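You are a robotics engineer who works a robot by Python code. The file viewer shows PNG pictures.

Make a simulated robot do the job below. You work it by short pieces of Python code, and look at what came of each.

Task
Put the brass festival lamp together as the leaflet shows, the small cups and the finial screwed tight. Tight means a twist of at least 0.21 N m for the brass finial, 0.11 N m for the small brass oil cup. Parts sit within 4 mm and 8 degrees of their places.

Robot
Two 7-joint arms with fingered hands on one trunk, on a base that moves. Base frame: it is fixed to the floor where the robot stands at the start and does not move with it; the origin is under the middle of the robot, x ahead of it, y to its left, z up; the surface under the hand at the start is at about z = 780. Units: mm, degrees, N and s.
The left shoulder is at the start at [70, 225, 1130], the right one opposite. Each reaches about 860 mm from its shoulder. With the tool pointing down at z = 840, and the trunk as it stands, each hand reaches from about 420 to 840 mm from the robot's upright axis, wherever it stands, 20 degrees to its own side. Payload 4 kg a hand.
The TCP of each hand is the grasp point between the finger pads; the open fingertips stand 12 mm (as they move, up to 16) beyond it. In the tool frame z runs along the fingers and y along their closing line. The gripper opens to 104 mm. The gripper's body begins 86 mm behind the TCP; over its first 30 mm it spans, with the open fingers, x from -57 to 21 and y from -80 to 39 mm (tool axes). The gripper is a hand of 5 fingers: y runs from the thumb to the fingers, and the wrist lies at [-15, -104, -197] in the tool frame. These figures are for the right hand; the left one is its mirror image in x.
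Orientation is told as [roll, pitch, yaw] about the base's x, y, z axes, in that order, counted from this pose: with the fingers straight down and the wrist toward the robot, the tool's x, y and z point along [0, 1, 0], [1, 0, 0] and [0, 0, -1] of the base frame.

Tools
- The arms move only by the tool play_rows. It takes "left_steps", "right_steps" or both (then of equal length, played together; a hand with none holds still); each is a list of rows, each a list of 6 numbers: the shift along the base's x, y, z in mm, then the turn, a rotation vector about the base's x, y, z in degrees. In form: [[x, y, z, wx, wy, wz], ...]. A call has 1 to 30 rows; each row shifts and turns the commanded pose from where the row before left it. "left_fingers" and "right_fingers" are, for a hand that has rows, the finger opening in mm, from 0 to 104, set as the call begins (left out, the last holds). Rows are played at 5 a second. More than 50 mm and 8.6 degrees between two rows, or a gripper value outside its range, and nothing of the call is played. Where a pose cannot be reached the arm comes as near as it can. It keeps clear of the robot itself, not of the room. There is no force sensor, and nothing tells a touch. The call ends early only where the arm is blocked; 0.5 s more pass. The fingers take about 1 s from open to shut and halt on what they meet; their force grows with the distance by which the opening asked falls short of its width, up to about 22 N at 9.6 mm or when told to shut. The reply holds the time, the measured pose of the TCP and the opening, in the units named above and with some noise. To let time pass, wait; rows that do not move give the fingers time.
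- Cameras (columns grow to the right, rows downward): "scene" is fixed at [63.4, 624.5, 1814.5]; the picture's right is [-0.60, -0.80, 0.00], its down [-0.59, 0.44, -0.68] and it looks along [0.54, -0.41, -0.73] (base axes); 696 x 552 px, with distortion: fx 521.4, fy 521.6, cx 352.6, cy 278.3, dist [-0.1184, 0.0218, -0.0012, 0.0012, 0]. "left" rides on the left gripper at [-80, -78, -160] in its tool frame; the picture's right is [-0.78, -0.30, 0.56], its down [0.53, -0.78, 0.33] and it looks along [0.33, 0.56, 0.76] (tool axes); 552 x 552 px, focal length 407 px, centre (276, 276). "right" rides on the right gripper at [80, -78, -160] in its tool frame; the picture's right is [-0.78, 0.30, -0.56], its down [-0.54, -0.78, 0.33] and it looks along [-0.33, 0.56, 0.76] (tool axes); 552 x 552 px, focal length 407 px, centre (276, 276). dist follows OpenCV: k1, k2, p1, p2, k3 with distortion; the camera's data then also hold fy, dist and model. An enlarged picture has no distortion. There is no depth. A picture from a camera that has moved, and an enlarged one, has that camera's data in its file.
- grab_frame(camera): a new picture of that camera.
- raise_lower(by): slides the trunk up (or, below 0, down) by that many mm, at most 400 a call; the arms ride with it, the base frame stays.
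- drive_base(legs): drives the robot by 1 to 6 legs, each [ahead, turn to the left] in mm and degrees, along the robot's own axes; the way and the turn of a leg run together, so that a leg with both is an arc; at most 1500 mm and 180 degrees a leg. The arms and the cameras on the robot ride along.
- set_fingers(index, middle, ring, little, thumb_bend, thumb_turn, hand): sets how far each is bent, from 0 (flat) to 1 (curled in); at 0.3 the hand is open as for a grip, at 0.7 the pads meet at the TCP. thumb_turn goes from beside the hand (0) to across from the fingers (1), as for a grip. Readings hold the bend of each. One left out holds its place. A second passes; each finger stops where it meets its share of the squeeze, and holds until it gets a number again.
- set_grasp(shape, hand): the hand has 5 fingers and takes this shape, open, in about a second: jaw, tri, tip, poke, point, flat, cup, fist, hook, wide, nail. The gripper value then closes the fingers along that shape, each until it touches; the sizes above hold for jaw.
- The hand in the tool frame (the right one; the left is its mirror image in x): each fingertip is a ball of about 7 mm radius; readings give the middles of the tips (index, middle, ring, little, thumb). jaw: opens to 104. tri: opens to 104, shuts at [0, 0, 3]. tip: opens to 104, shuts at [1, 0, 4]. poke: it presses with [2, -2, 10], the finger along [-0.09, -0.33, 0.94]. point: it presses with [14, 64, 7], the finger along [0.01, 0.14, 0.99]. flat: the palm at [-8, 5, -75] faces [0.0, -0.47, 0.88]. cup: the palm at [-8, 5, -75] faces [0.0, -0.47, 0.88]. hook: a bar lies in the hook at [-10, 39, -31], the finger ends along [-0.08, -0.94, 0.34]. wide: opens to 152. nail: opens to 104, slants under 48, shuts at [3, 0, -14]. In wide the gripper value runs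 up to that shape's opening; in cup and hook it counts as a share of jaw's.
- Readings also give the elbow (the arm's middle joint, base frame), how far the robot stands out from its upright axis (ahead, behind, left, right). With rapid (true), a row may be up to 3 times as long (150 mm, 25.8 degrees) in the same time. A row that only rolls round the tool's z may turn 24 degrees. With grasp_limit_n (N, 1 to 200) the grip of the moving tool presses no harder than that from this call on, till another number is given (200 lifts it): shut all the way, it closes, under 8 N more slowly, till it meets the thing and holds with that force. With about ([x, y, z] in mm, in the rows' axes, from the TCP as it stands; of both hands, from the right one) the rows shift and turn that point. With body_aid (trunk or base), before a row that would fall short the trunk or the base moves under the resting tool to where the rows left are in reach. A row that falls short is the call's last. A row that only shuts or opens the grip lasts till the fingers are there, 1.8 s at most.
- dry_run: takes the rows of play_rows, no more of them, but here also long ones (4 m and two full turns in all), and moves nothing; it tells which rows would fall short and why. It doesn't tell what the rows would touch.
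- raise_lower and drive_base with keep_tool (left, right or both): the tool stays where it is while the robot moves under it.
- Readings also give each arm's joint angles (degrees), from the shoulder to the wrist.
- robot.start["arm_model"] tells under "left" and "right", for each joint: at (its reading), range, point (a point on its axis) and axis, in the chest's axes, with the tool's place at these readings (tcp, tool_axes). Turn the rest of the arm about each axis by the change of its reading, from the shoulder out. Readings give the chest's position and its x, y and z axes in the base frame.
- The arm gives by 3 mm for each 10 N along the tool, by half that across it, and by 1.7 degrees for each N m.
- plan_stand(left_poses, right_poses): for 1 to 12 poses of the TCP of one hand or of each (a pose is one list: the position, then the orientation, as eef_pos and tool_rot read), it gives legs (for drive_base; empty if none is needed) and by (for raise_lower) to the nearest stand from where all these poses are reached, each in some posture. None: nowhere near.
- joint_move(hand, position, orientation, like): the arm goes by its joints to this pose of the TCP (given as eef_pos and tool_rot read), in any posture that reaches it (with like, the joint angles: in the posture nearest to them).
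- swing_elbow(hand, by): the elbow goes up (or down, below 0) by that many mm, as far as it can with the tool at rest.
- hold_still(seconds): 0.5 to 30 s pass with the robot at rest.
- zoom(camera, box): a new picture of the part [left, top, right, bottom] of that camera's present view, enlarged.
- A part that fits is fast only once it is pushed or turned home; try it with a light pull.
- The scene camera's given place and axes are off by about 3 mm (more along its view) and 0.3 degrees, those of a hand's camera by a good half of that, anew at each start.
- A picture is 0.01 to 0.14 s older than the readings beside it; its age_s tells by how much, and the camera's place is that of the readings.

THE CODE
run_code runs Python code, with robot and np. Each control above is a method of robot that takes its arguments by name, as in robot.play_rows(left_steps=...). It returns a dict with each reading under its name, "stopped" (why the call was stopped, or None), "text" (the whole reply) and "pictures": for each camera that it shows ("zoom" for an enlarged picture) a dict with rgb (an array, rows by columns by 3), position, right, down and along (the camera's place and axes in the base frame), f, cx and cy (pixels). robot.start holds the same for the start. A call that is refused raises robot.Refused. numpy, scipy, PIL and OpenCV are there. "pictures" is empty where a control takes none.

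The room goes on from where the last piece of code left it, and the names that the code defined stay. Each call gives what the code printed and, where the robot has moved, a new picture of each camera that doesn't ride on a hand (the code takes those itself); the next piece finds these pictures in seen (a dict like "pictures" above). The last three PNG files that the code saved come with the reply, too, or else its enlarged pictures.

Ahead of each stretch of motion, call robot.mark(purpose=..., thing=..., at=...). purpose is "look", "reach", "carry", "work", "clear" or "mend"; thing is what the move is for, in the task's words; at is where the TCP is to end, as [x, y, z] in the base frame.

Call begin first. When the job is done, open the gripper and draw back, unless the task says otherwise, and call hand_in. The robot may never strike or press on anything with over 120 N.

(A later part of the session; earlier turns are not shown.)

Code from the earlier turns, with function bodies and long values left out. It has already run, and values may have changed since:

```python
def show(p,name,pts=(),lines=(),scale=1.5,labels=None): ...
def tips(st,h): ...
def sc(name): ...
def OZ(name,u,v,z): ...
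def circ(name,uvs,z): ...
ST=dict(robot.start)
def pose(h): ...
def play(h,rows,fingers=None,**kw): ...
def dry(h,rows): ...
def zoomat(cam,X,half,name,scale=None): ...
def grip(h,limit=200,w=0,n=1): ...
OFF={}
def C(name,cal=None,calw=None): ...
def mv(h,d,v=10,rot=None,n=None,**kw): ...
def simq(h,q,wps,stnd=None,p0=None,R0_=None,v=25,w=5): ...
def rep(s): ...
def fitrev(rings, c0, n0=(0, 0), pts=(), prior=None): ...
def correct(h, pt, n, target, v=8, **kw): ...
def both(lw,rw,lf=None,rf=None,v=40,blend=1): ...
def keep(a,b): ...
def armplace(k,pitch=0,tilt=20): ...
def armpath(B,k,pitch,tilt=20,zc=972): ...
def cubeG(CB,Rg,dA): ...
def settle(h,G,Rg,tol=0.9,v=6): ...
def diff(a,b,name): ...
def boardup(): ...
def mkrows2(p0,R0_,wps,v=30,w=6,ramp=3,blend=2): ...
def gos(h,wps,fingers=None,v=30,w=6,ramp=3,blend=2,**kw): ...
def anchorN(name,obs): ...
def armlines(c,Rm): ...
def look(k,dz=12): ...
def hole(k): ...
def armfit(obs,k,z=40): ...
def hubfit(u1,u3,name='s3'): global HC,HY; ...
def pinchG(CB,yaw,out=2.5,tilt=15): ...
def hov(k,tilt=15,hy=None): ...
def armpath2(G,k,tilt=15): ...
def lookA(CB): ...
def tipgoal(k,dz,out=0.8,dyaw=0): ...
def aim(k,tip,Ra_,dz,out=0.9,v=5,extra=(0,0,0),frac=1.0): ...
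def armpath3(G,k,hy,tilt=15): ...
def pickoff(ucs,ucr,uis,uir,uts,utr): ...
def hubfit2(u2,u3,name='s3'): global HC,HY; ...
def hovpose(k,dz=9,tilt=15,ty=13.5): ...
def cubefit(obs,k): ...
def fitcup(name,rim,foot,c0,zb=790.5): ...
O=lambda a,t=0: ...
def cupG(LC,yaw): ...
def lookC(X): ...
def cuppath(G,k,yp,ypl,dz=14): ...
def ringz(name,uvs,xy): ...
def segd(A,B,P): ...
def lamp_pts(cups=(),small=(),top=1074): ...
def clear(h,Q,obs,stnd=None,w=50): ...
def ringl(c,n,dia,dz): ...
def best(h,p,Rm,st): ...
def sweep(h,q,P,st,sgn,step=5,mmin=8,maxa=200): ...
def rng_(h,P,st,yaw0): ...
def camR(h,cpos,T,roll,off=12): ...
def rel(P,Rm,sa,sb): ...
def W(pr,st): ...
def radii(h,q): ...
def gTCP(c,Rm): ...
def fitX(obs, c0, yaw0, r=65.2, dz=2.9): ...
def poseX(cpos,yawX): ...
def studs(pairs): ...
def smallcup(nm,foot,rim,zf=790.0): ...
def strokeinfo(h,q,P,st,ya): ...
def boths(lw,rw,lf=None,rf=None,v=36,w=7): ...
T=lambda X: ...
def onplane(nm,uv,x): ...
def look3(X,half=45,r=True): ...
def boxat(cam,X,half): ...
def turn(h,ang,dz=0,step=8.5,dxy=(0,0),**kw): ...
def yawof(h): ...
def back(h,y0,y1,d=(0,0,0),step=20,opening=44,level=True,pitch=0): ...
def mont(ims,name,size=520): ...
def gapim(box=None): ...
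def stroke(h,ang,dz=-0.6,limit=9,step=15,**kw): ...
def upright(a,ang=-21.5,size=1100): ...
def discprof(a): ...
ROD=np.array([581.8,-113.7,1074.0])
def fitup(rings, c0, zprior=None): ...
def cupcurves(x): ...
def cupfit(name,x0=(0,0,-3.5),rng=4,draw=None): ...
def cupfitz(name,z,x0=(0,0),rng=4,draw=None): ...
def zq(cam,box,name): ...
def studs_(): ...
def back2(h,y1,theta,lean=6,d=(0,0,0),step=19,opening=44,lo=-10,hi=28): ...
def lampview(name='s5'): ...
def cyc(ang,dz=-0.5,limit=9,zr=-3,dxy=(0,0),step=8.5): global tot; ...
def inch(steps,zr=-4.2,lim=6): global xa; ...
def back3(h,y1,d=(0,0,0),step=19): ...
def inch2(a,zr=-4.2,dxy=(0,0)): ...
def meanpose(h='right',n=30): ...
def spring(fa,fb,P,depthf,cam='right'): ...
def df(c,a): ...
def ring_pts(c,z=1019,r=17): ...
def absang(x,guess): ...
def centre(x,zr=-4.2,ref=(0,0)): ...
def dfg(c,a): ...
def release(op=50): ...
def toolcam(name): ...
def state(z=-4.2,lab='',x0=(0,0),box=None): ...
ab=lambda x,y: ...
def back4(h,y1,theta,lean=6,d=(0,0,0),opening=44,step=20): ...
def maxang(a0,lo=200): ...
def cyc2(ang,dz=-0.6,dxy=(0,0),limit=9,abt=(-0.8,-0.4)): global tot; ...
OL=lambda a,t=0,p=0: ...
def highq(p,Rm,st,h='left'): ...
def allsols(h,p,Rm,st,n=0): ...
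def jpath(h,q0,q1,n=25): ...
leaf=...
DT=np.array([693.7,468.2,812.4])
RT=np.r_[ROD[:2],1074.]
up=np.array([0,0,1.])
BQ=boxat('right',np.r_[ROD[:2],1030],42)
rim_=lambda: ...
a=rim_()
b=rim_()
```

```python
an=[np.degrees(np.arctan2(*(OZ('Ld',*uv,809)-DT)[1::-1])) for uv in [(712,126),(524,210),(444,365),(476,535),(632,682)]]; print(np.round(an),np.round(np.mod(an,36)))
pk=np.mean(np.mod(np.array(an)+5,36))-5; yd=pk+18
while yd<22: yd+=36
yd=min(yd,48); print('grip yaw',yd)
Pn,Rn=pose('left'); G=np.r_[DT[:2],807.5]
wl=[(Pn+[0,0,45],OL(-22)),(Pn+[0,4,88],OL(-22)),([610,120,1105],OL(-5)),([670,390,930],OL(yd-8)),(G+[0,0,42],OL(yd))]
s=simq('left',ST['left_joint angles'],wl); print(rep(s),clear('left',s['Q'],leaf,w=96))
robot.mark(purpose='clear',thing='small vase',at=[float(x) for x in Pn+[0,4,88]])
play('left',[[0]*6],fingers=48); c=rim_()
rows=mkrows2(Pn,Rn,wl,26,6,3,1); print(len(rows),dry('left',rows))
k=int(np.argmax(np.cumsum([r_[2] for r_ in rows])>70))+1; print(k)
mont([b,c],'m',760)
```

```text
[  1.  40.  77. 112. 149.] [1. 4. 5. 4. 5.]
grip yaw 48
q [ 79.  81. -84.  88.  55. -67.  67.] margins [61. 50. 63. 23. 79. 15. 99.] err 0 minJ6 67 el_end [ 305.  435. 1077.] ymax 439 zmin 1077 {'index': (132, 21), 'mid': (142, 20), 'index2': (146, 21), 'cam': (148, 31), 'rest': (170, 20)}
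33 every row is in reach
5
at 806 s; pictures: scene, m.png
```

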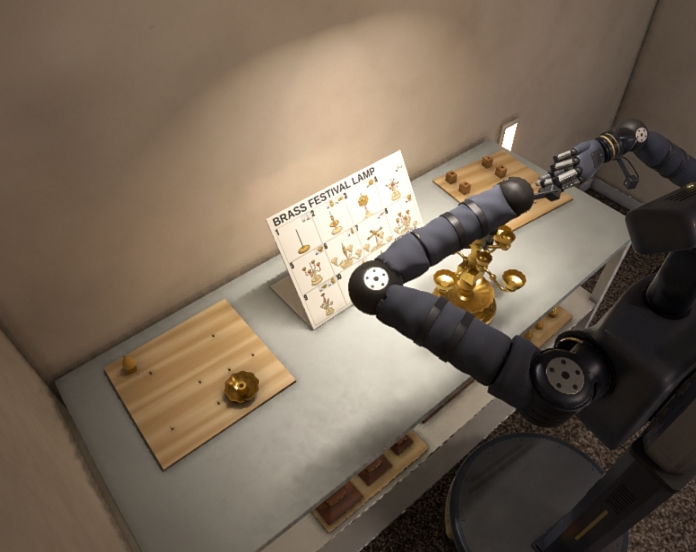

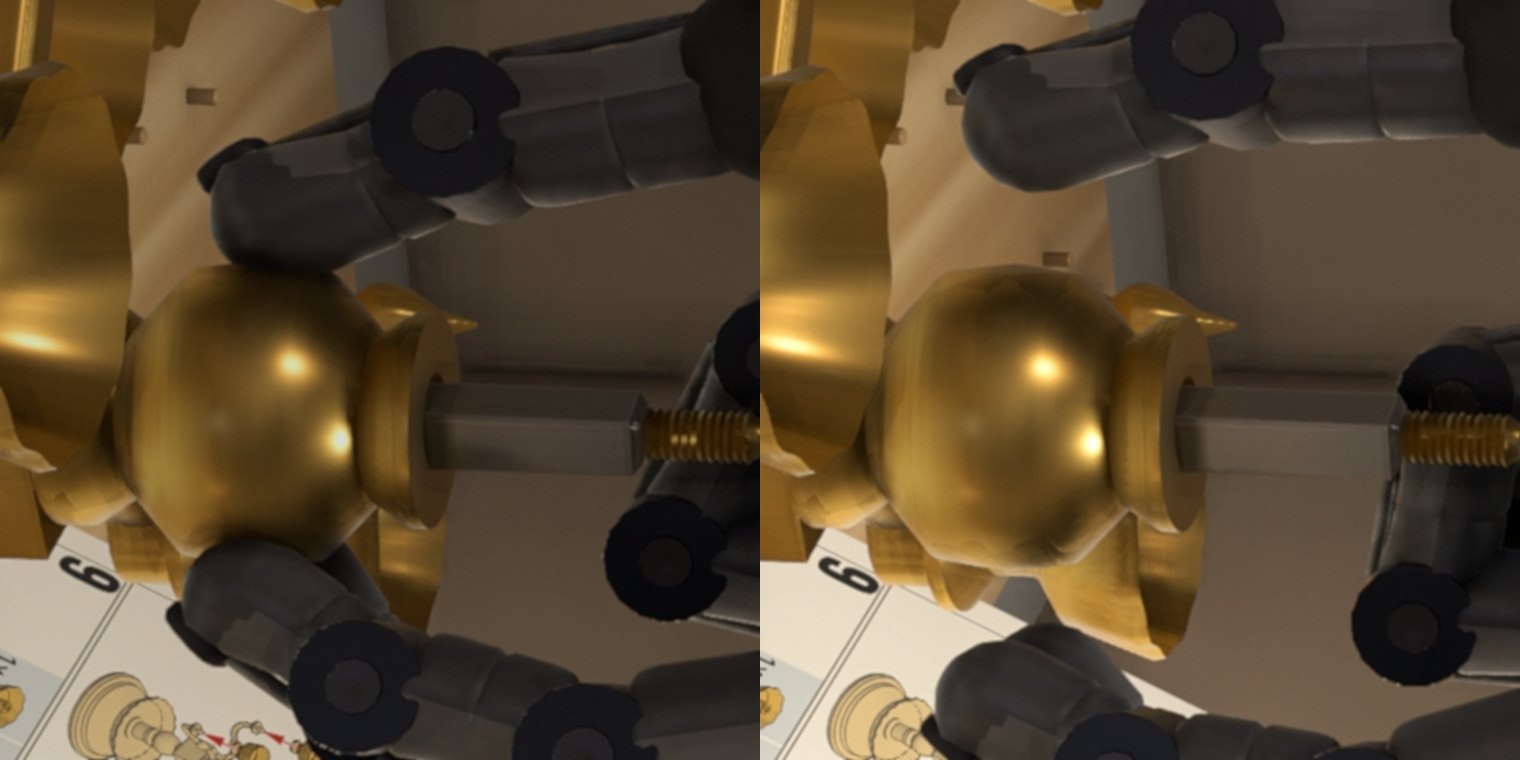

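```python
yd=26
gos('left',[(Pn+[0,0,80],OL(-22))],v=22,ramp=2)
robot.mark(purpose='reach',thing='top dish',at=[float(x) for x in G])
wl=[(Pn+[3,40,90],OL(-20)),([615,150,1095],OL(-5)),([672,395,925],OL(yd-6)),(G+[0,0,42],OL(yd))]
gos('left',wl,fingers=98,v=32)
zoomat('left',DT,62,'Ld',1.5); zoomat('scene',np.r_[ROD[:2],1020],70,'s5',1.2)
```

```text
left t 807.6 [584.1, -115.0, 1102.3] [-0.1, -0.5, -22.4] w 47.4 q [107.8, 26.8, -68.9, 112.3, 80.9, -96.5, 66.5] el [508.9, 228.9, 1188.7]
left t 813.6 [691.7, 467.8, 848.9] [0.3, 0.4, 26.3] w 97.2 q [71.2, 84.9, -76.7, 85.7, 66.3, -54.2, 39.1] el [285.9, 439.2, 1075.0]
at 814 s; pictures: scene, Ld.png, s5.png
```

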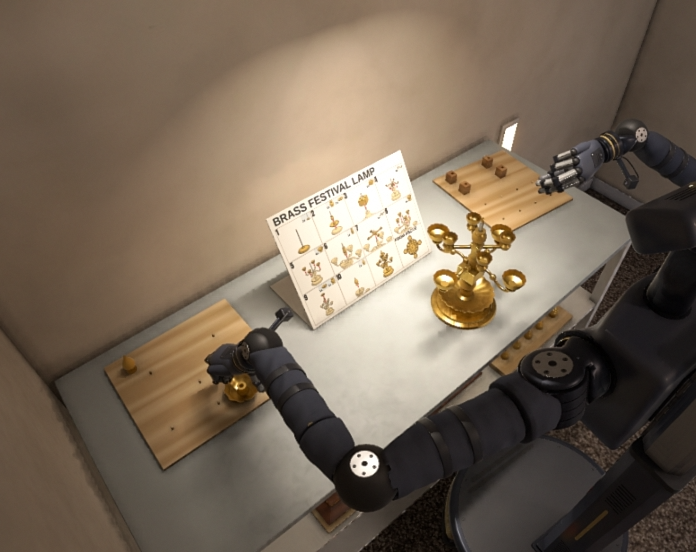

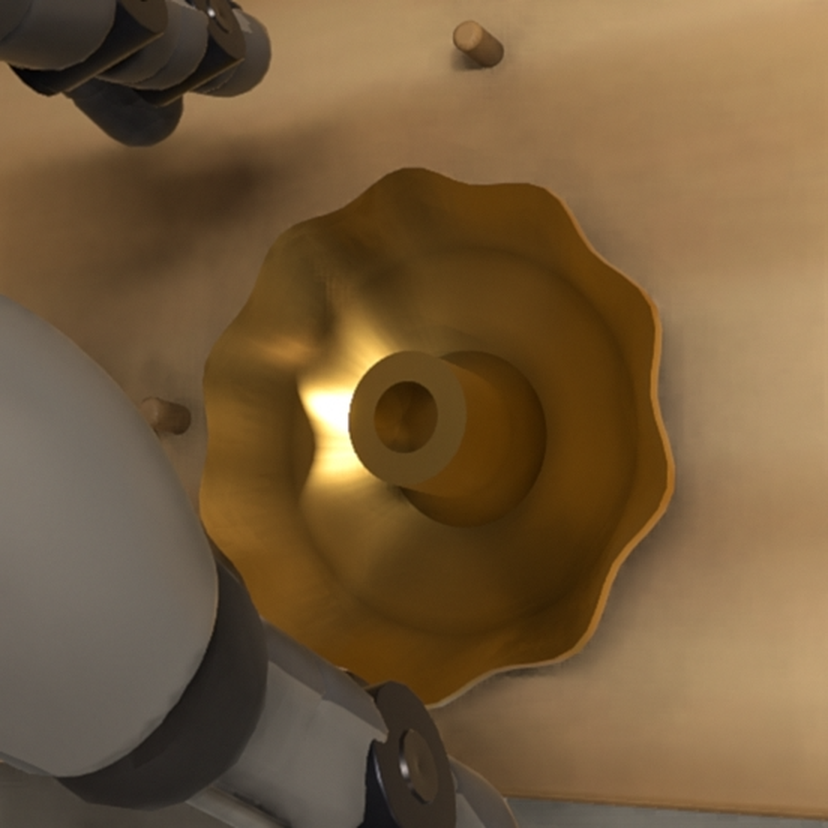

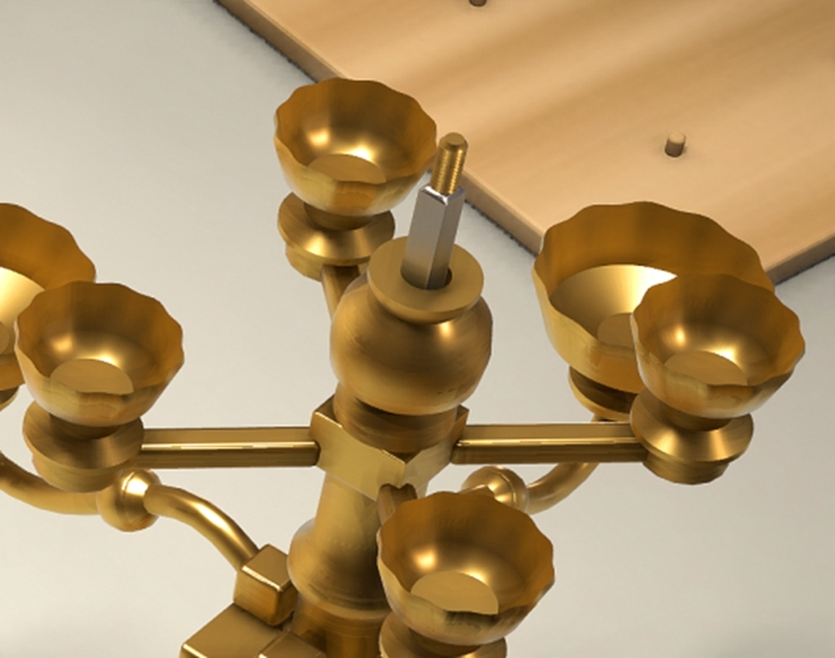

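```python
OFF.pop('Ld',None); Pn,Rn=pose('left')
pk_=[(412,168),(545,186),(657,308),(674,480),(580,655),(435,707),(200,500),(205,370),(290,230)]
for z in (810,812.4,815): print('boss',circ('Ld',[(349,420),(410,351),(466,415),(408,486),(368,368),(448,368),(450,465),(366,468)],z))
for z in (803,806,809,812): print('rim',circ('Ld',pk_,z))
print(tips(ST,'left').round(1))
```

```text
boss (array([693.59, 468.87, 810.  ]), np.float64(20.2), array([-0.2, -0. , -0.1,  0.1,  0.3, -0.2,  0.2, -0.1]))
boss (array([693.17, 467.59, 812.4 ]), np.float64(19.9), array([-0.2, -0. , -0.1,  0.1,  0.3, -0.2,  0.2, -0.1]))
boss (array([692.73, 466.2 , 815.  ]), np.float64(19.6), array([-0.2, -0. , -0.1,  0.1,  0.3, -0.1,  0.2, -0.1]))
rim (array([694.33, 471.18, 803.  ]), np.float64(83.4), array([-0.1,  0.1,  0. , -0.2,  0.4, -0.4, -0. ,  0.3, -0.1]))
rim (array([693.82, 469.59, 806.  ]), np.float64(82.2), array([-0.1,  0.1,  0. , -0.2,  0.4, -0.4, -0. ,  0.3, -0.1]))
rim (array([693.31, 468.01, 809.  ]), np.float64(81.0), array([-0.1,  0.1,  0. , -0.2,  0.4, -0.4, -0. ,  0.3, -0.1]))
rim (array([692.8 , 466.42, 812.  ]), np.float64(79.8), array([-0.1,  0.1,  0. , -0.2,  0.4, -0.4, -0. ,  0.3, -0.1]))
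[[743.1 484.1 844.6]
 [737.6 500.8 844.5]
 [674.9 486.8 904.4]
 [669.  496.9 910.8]
 [640.7 443.  847.4]]
at 814 s; pictures: none, as the robot has not moved
```

```python
mv('left',np.array([693.6,468.0,809.0])-Pn,v=10); print(tips(ST,'left').round(1))
zoomat('left',DT,62,'Ld',1.5); zoomat('scene',DT,70,'sv',1.2)
```

```text
left t 815.0 [694.8, 469.3, 808.1] [0.3, 0.4, 26.3] w 97.2 q [67.1, 83.4, -78.7, 83.8, 64.5, -48.4, 41.7] el [290.9, 440.2, 1069.9]
[[746.2 485.6 803.8]
 [740.7 502.3 803.7]
 [678.  488.3 863.6]
 [672.1 498.4 870. ]
 [643.8 444.5 806.6]]
at 815 s; pictures: scene, Ld.png, sv.png
```

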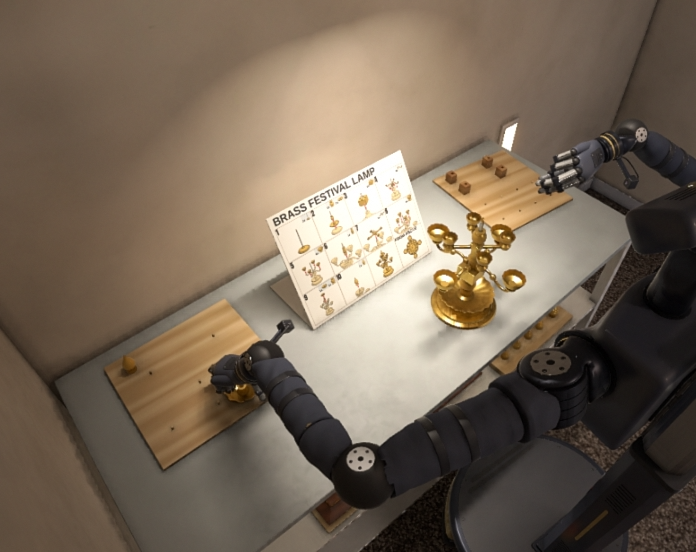

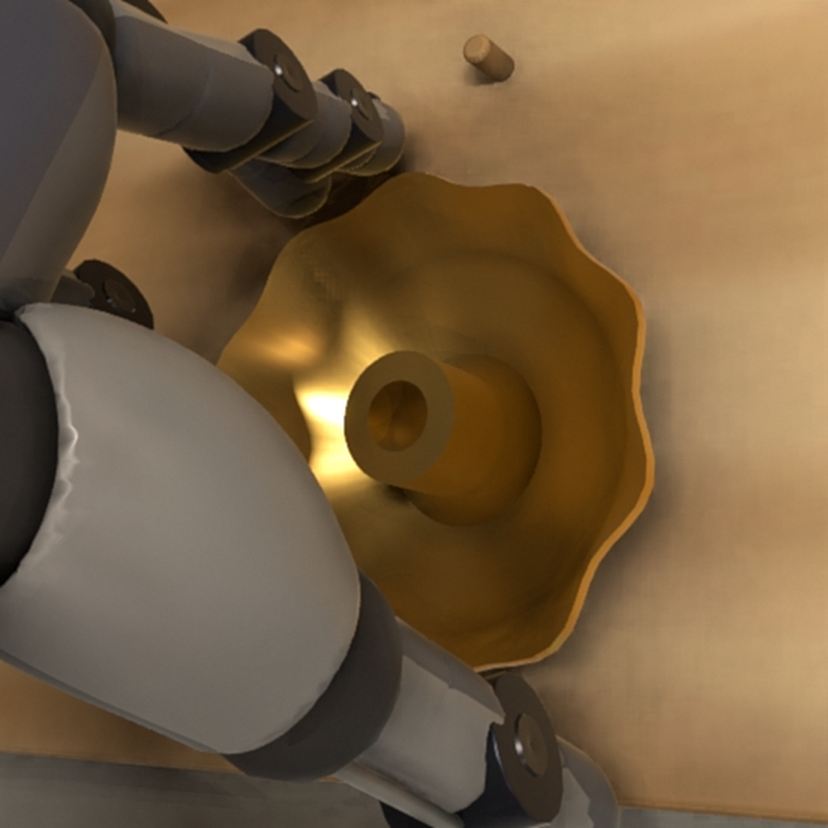

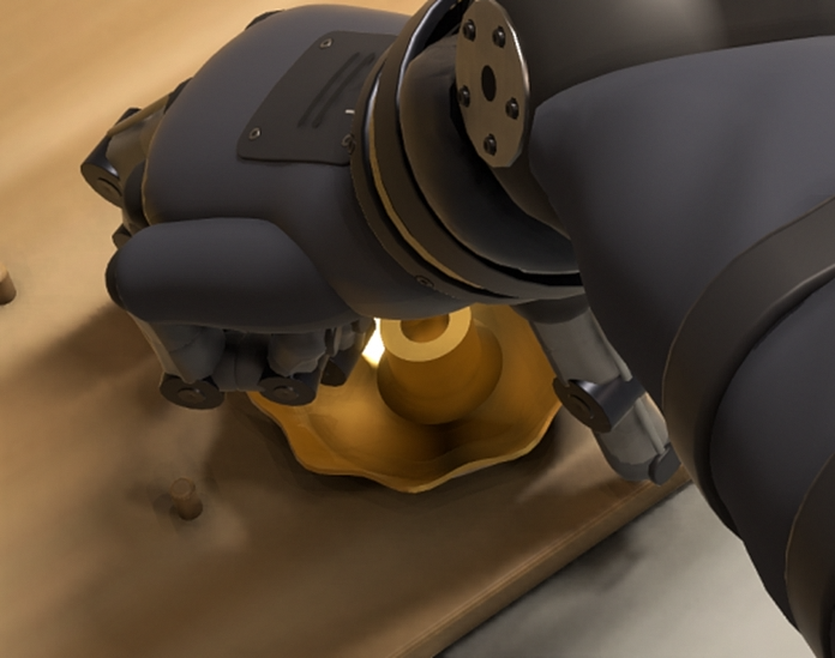

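```python
OFF.pop('Ld',None); Pn,Rn=pose('left'); bp=[(344,425),(405,350),(454,412),(395,485),(362,370),(438,366),(440,462),(358,468)]
for z in (809,811,813,815):
    c_,d_,r_=circ('Ld',bp,z); c2,d2,r2=circ('Ld',[(415,172),(535,185),(641,300),(654,470),(555,650),(290,240)],z-2.8); print(z,d_,d2,(Rn.T@(c_-Pn)).round(1))
c_=circ('Ld',bp,812.4)[0]; e=Rn.T@(c_-Pn)
if np.hypot(*e[:2])<3: grip('left',7); zoomat('left',DT,62,'Ld',1.5)
```

```text
809 20.4 82.7 [ 0.8  0.5 -0.9]
811 20.2 81.7 [-0.2 -0.5 -2.9]
813 19.9 80.7 [-1.2 -1.4 -4.9]
815 19.7 79.6 [-2.2 -2.4 -6.9]
left t 816.9 [694.8, 469.3, 807.9] [0.3, 0.4, 26.3] w 73.4 q [67.1, 83.4, -78.7, 83.8, 64.5, -48.4, 41.7] el [290.9, 440.2, 1069.9]
[[-9.3, 49.8, 5.2], [8.7, 42.3, 3.8], [24.8, -7.0, -59.6], [36.1, -8.6, -66.0], [-1.1, -38.4, 3.0]] [0.36, 0.43, 0.98, 0.99, 0.45, 0.99]
at 817 s; pictures: scene, Ld.png
```

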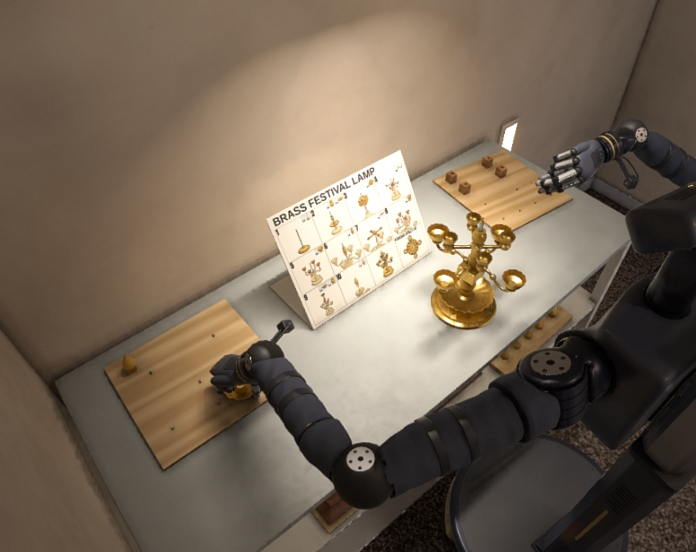

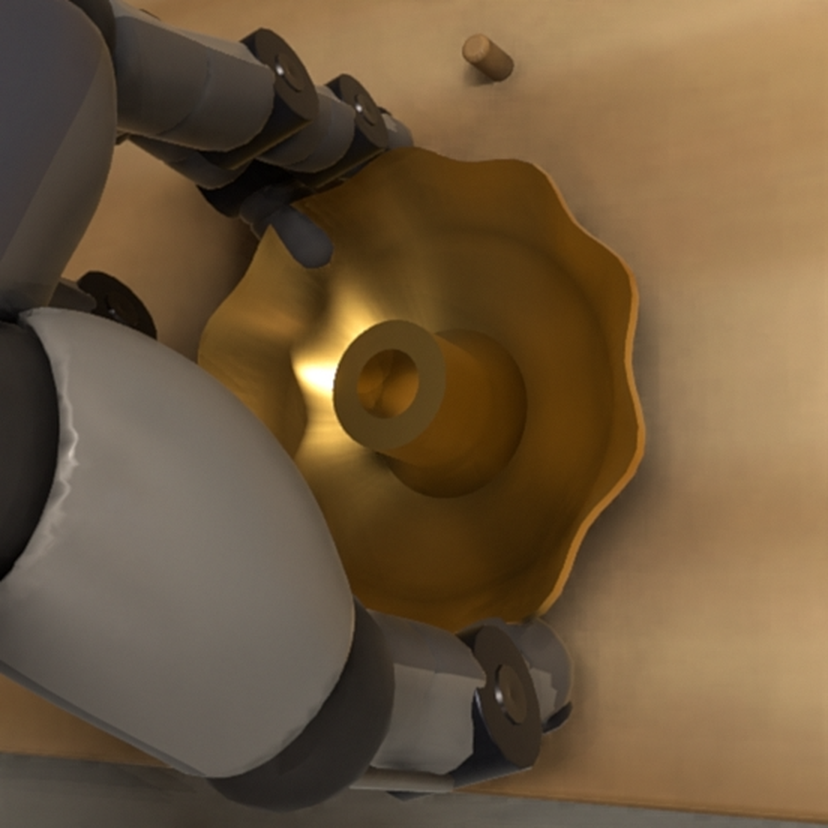

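```python
BL=boxat('left',pose('left')[0],62); a=zq('left',BL,'La')
robot.mark(purpose='carry',thing='top dish',at=[float(x) for x in np.r_[ROD[:2],1055]])
mv('left',[0,0,25],v=8); b=zq('left',BL,'Lc'); print(ST['left_fingertips'])
mont([a,b],'m',760); zoomat('right',DT+[0,0,20],70,'Rb',1.3)
```

```text
left t 818.2 [693.8, 469.7, 833.3] [0.3, 0.4, 26.3] w 72.6 q [69.0, 84.2, -76.6, 84.7, 65.8, -52.1, 39.7] el [286.7, 436.9, 1074.3]
[[-8.9, 48.8, 5.1], [8.4, 41.0, 3.9], [25.3, -4.8, -65.0], [36.7, -5.7, -70.3], [-0.4, -39.3, 2.9]]
at 818 s; pictures: scene, m.png, Rb.png
```

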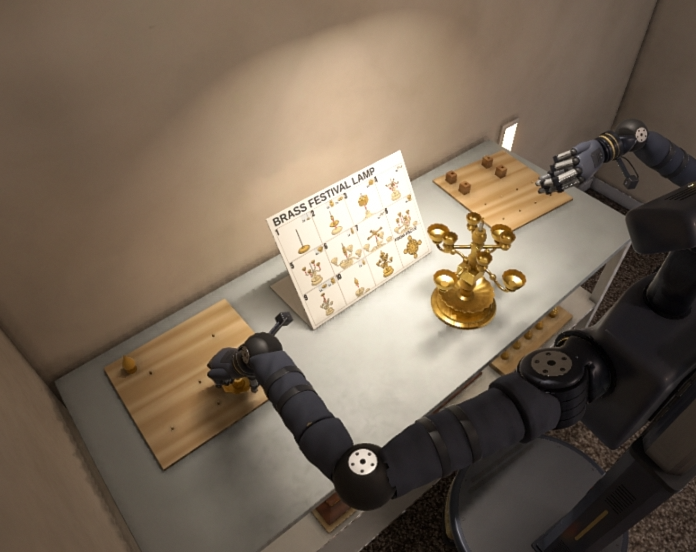

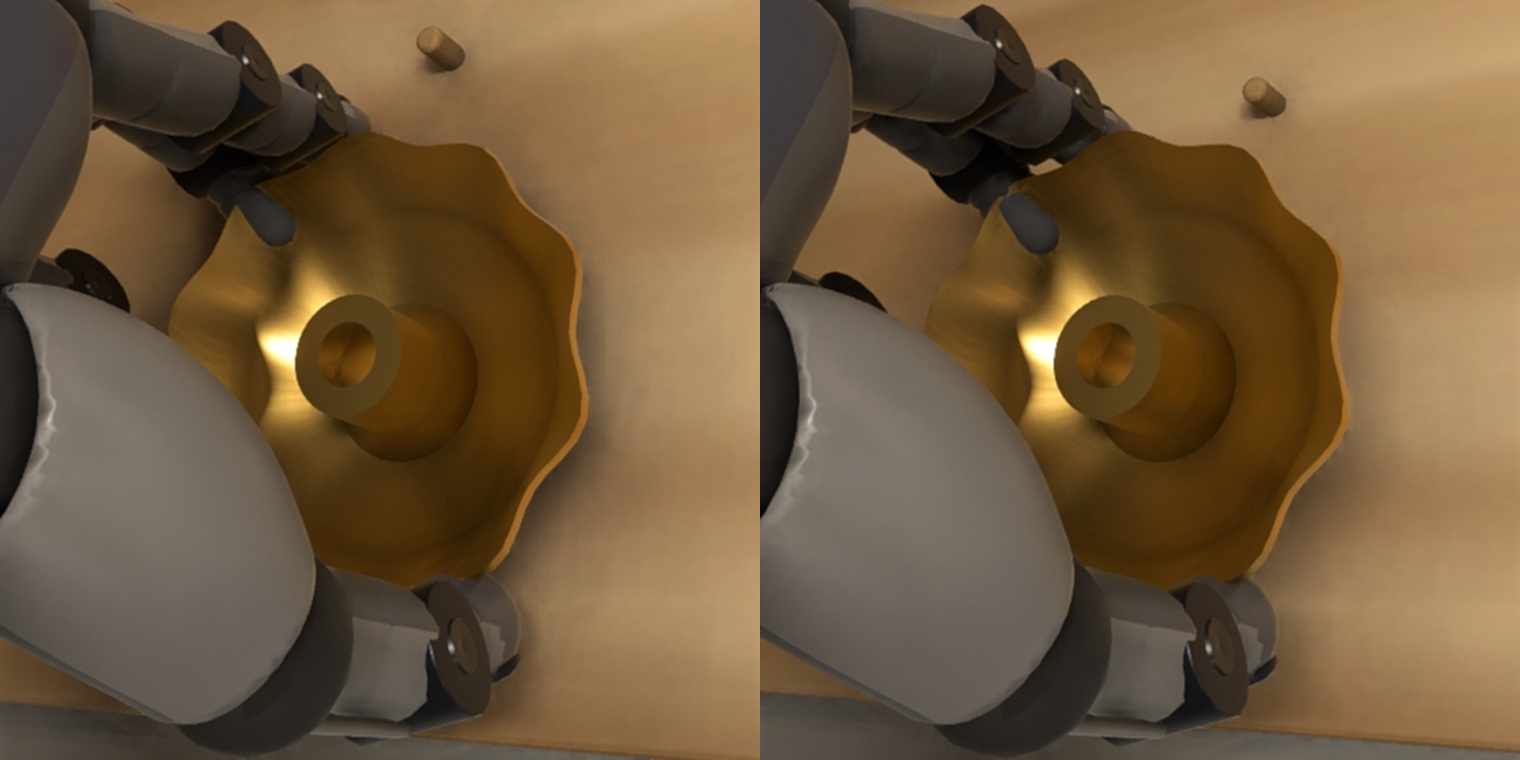

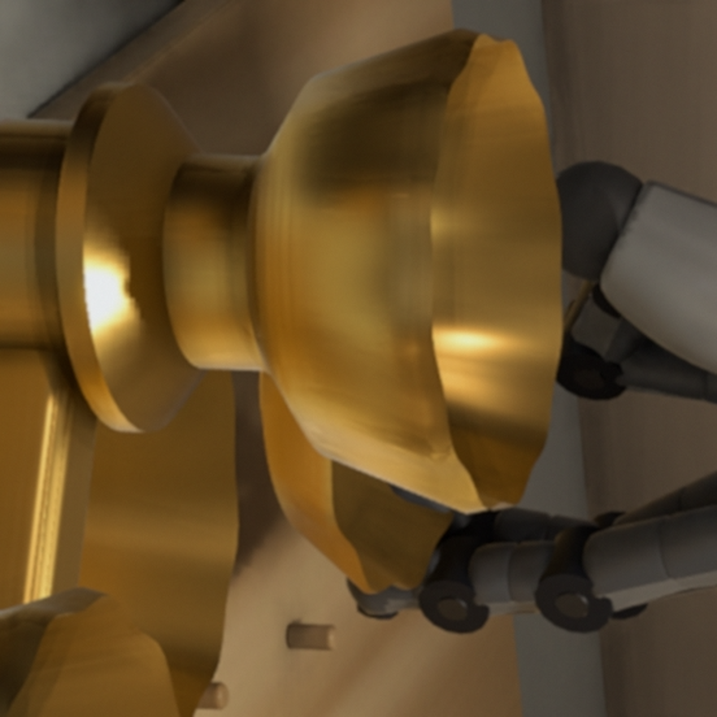

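```python
Pn,Rn=pose('left'); E=np.array([579.6,-112.8,1100.])
wl=[(Pn+[-5,-10,50],OL(25)),([625,270,1085],OL(0)),(E+[5,70,28],OL(-19)),(E,OL(-22))]
s=simq('left',ST['left_joint angles'],wl); print(rep(s),clear('left',s['Q'],leaf,w=80))
r=gos('left',wl,v=28,ramp=4)
look3(np.r_[ROD[:2],1085],52)
```

```text
q [ 104.   25.  -65.  113.   79. -101.   67.] margins [ 65.  48.  70.  25.  80.  11. 105.] err 0 minJ6 52 el_end [ 518.  222. 1170.] ymax 444 zmin 1078 {'index': (159, 9), 'index2': (165, 9), 'mid': (170, 10), 'cam': (176, 0), 'rest': (191, 11)}
left t 825.4 [581.3, -112.8, 1101.6] [-0.1, -0.3, -22.1] w 72.0 q [106.6, 26.6, -67.9, 113.1, 80.5, -97.6, 67.0] el [510.4, 224.6, 1185.2]
at 825 s; pictures: scene, s5.png, Lb.png, Rb.png
```

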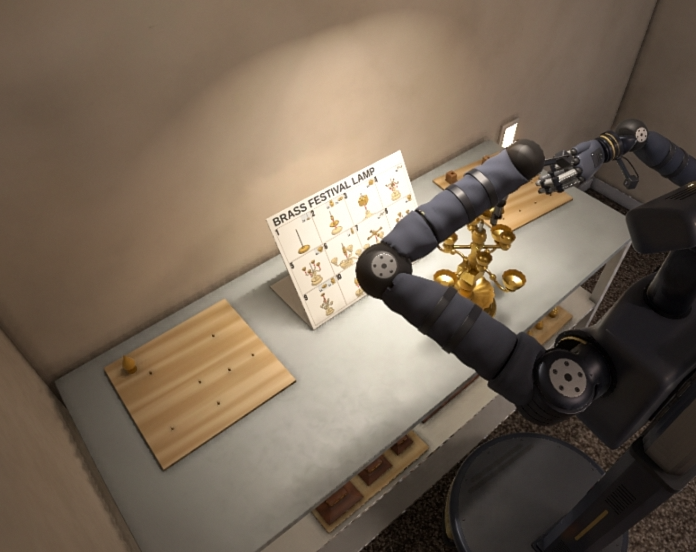

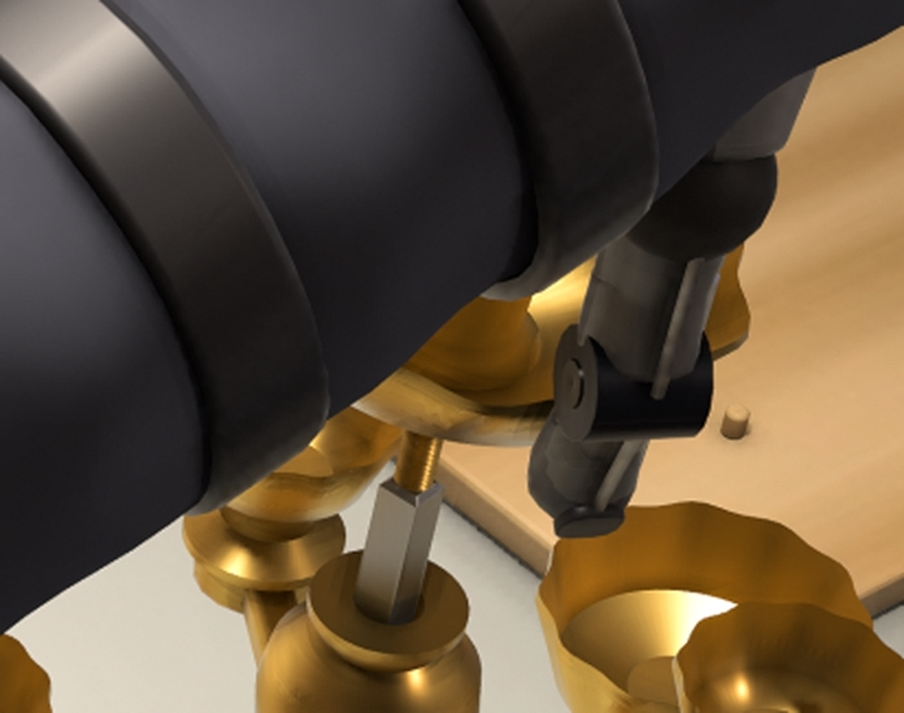

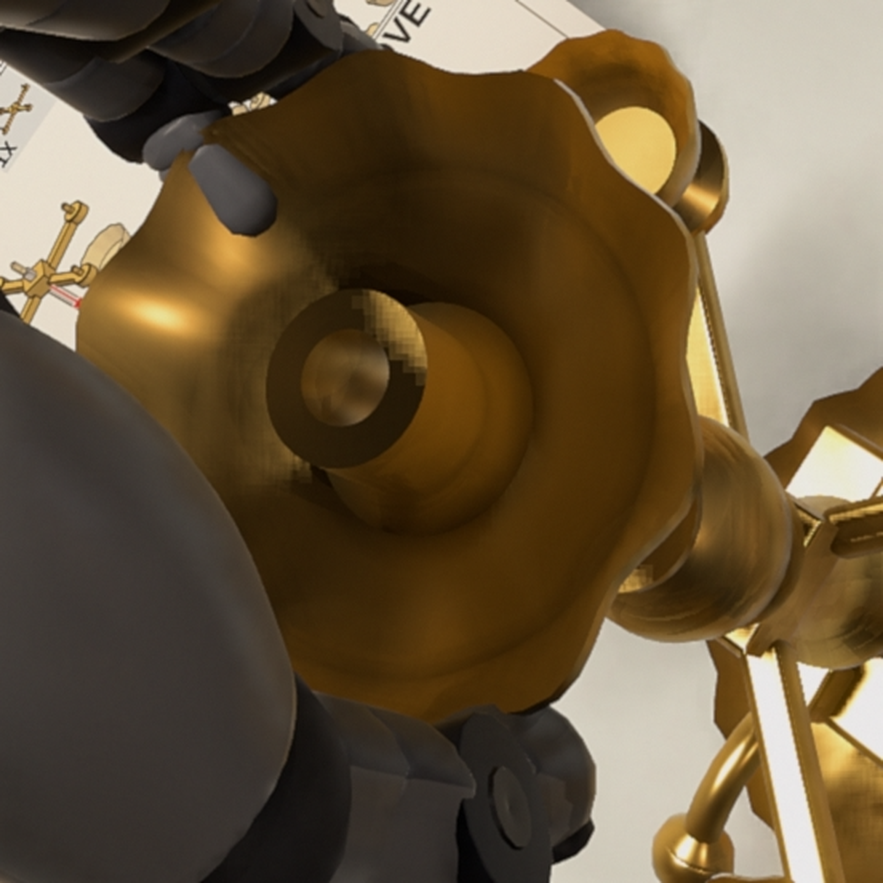

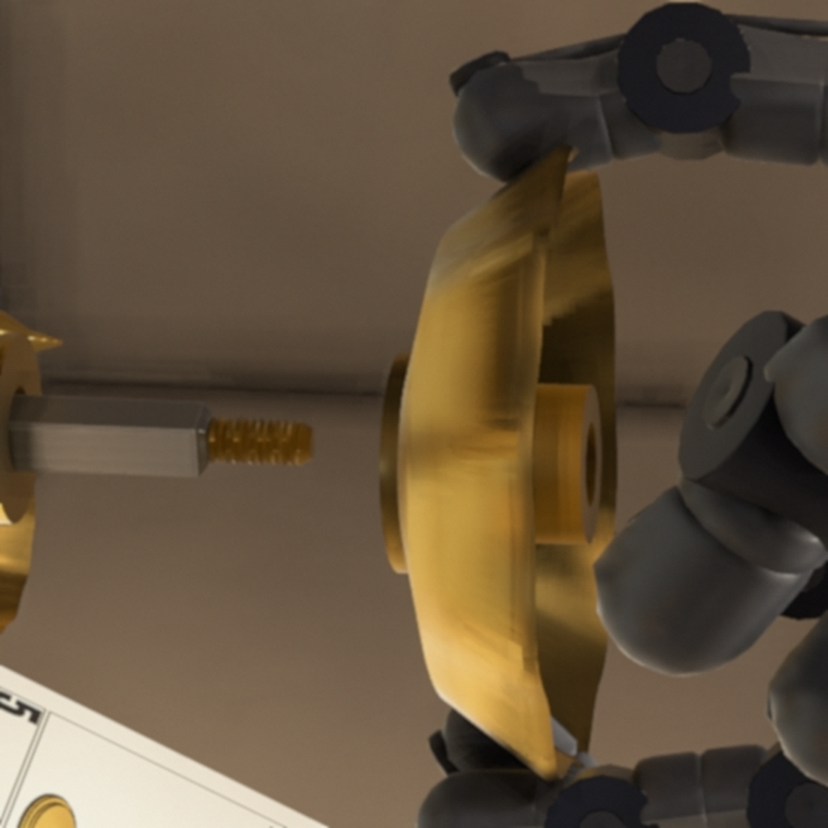

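```python
anchorN('Rb',[((312,443),RT),((207,440),RT-[0,0,13.4])]); anchorN('s5',[((411,490),RT-[0,0,13.4]),((388,603),RT-[0,0,37.7])])
OFF['Lb']=np.array([0.7,2.5,0.5]); HD=24.3
obsD=[('Rb',[(398,355),(398,573),(380,464),(384,400),(384,530)],27,-HD),('Rb',[(588,385),(588,544),(583,464),(601,464)],20,0),
 ('Rb',[(570,149),(560,780),(532,464),(617,464),(545,260),(600,200),(537,660),(603,660)],80,-2.6),
 ('Lb',[(267,385),(358,289),(427,365),(335,468),(290,318),(405,305),(400,440),(285,445)],20,0),('Lb',[(375,50),(560,80),(693,245),(697,490),(565,695),(78,320),(200,135)],81,-2.6),
 ('Lb',[(440,302),(505,335),(533,400),(505,490),(430,533),(350,512)],27.4,-17),('s5',[(749,325),(744,245),(550,405),(400,368)],79.5,-2.6),('s5',[(430,378),(490,392),(540,345)],27.4,-17)]
top,nn=fitrev(obsD,RT+[0,0,34]); print('foot minus rod',top-HD*nn-RT)
for n_ in('s5','Lb','Rb'): show(C(n_),n_+'o',pts=[RT],scale=sc(n_),lines=[ringl(top,nn,27,-HD),ringl(top,nn,20,0),ringl(top,nn,80.5,-2.6),ringl(top,nn,27.4,-17),np.array([RT,RT-[0,0,76]]),ringl(RT,up,24.2,-37.7)])
```

```text
Rb off [-2.7  1.3  0.3] spread 0.1
s5 off [-0.  -0.4  0.4] spread 0.5
top [ 583.03 -114.46 1109.73] axis [-0.03 -0.09  1.  ] lean 5.3 res [-0.7 -1.1 -0.5 -0.8 -0.3 -1.3 -0.2 -0.4  0.6 -1.   0.3  0.5 -0.5 -0.4  0.8  1.1 -1.  -0.4  0.1  0.8  0.2 -0.8  0.3  0.4 -0.3  0.   0.8  1.6  1.4  0.9 -0.7
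 -0.6  0.1  0.2 -0.3 -0.3  0.2 -0.  -2.  -1.6  1.2  2.9 -1.2 -2.9 -1.2]
foot minus rod [ 2.05  1.32 11.53]
at 825 s; pictures: s5o.png, Lbo.png, Rbo.png
```

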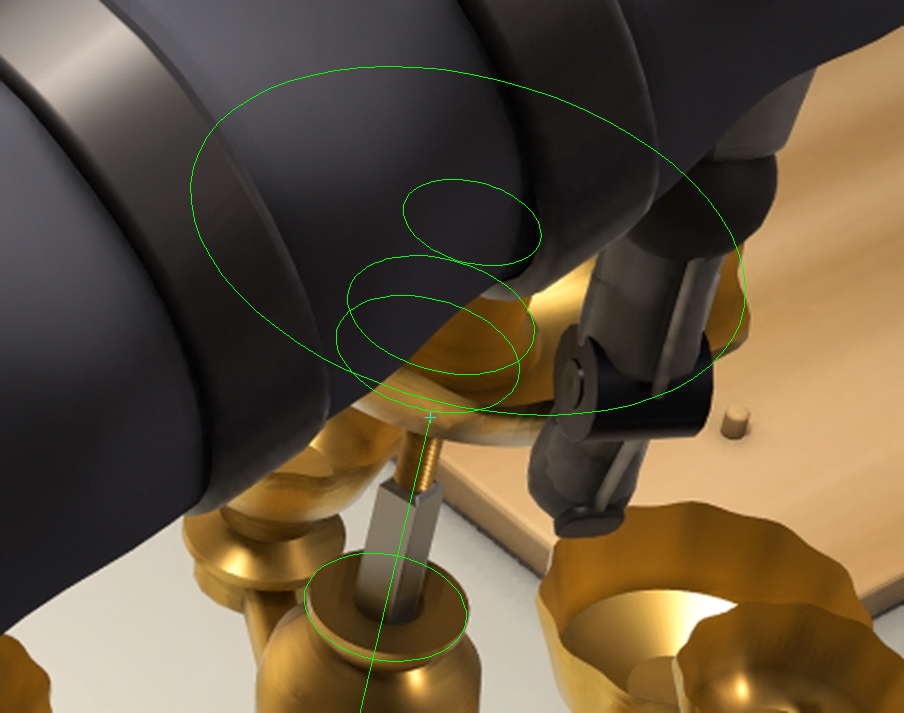

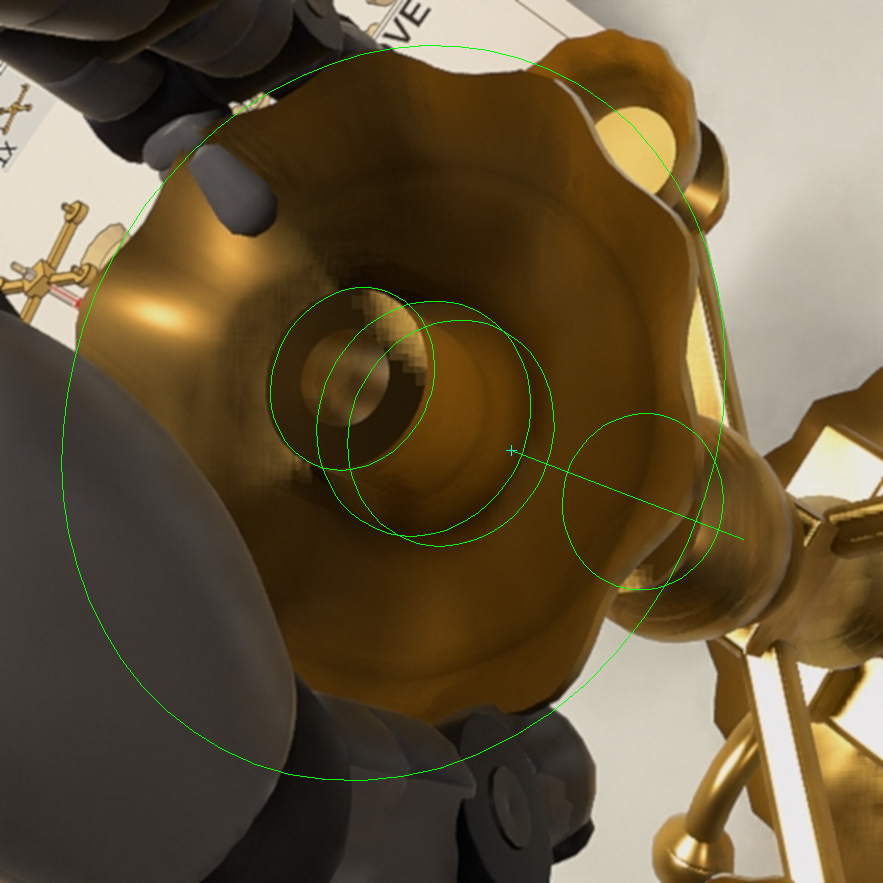

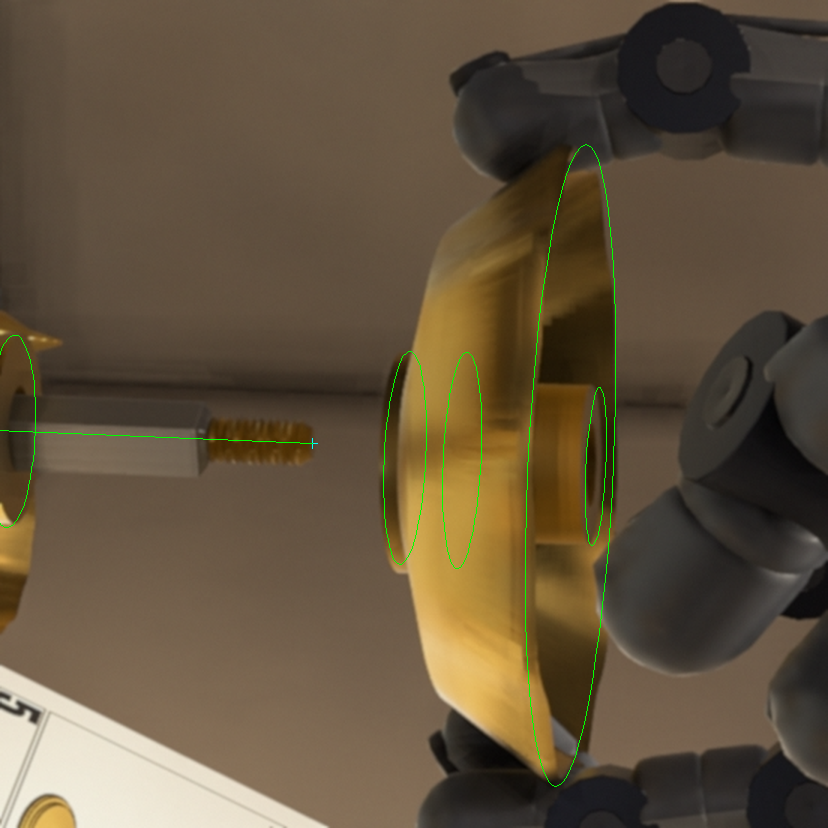

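```python
n2=np.array([-0.058,-0.075,1]); n2/=np.linalg.norm(n2)
correct('left',RT+[2.2,0,11],n2,RT+[0,0,3],v=4)
look3(np.r_[ROD[:2],1085],52)
```

```text
left t 826.6 [577.8, -112.3, 1092.7] [-5.2, 1.2, -22.1] w 72.0 q [103.7, 28.9, -66.2, 113.8, 81.9, -94.9, 68.0] el [510.5, 239.9, 1169.0]
at 827 s; pictures: scene, s5.png, Lb.png, Rb.png
```

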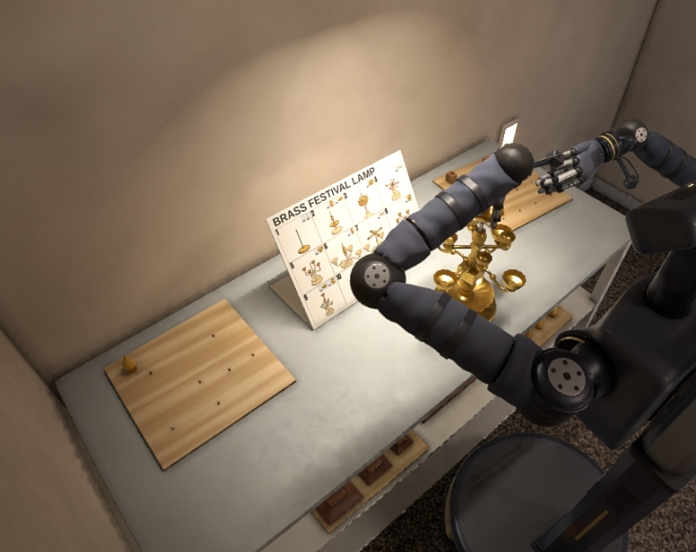

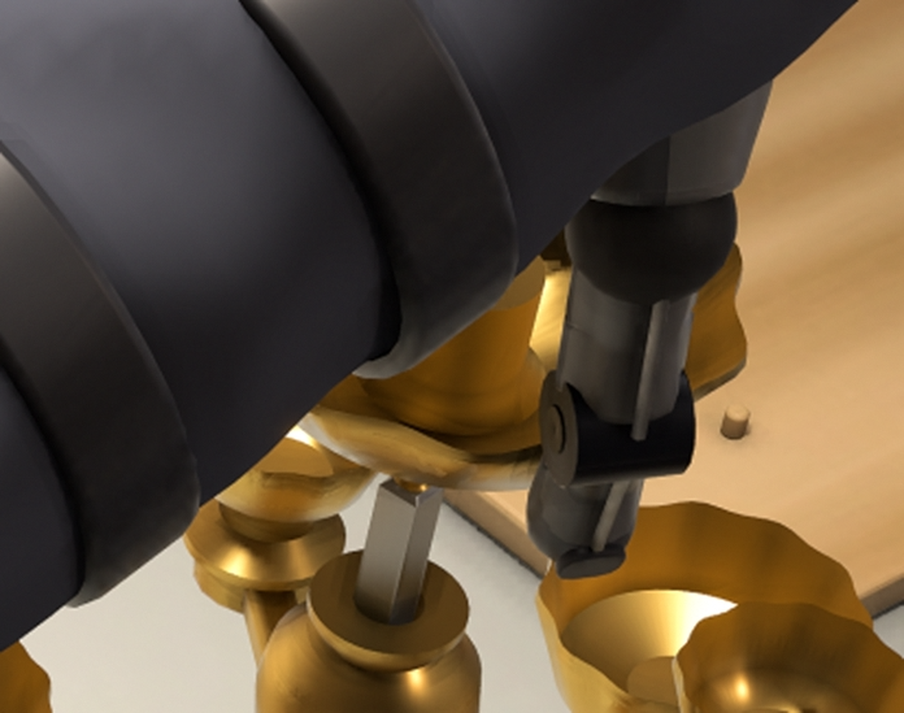

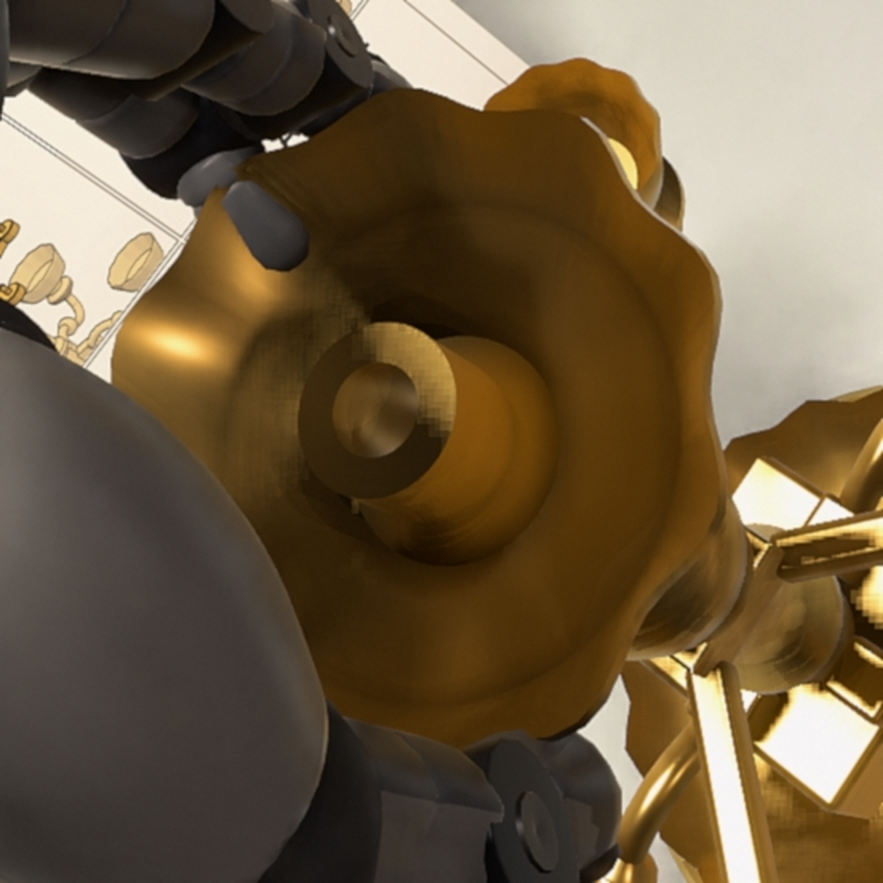

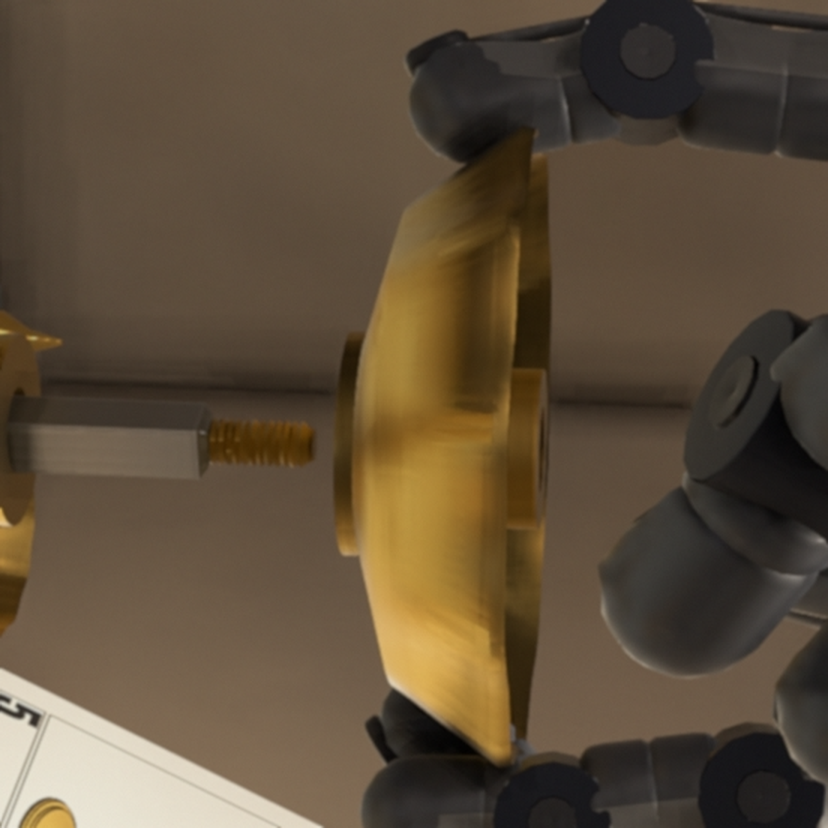

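```python
anchorN('Rb',[((314,444),RT),((208,441),RT-[0,0,13.4])]); anchorN('s5',[((411,490),RT-[0,0,13.4]),((388,603),RT-[0,0,37.7])])
t_=RT+[0,0,28.6]
for n_ in('s5','Rb'): show(C(n_),n_+'o',pts=[RT],scale=sc(n_),lines=[ringl(t_,up,27,-HD),ringl(t_,up,20,0),ringl(t_,up,81,-2.6),ringl(t_,up,27.4,-19),np.array([RT,RT-[0,0,76]]),ringl(RT,up,24.2,-37.7)])
```

```text
Rb off [-2.7  1.3  0.2] spread 0.1
s5 off [-0.  -0.4  0.4] spread 0.5
at 827 s; pictures: s5o.png, Rbo.png
```

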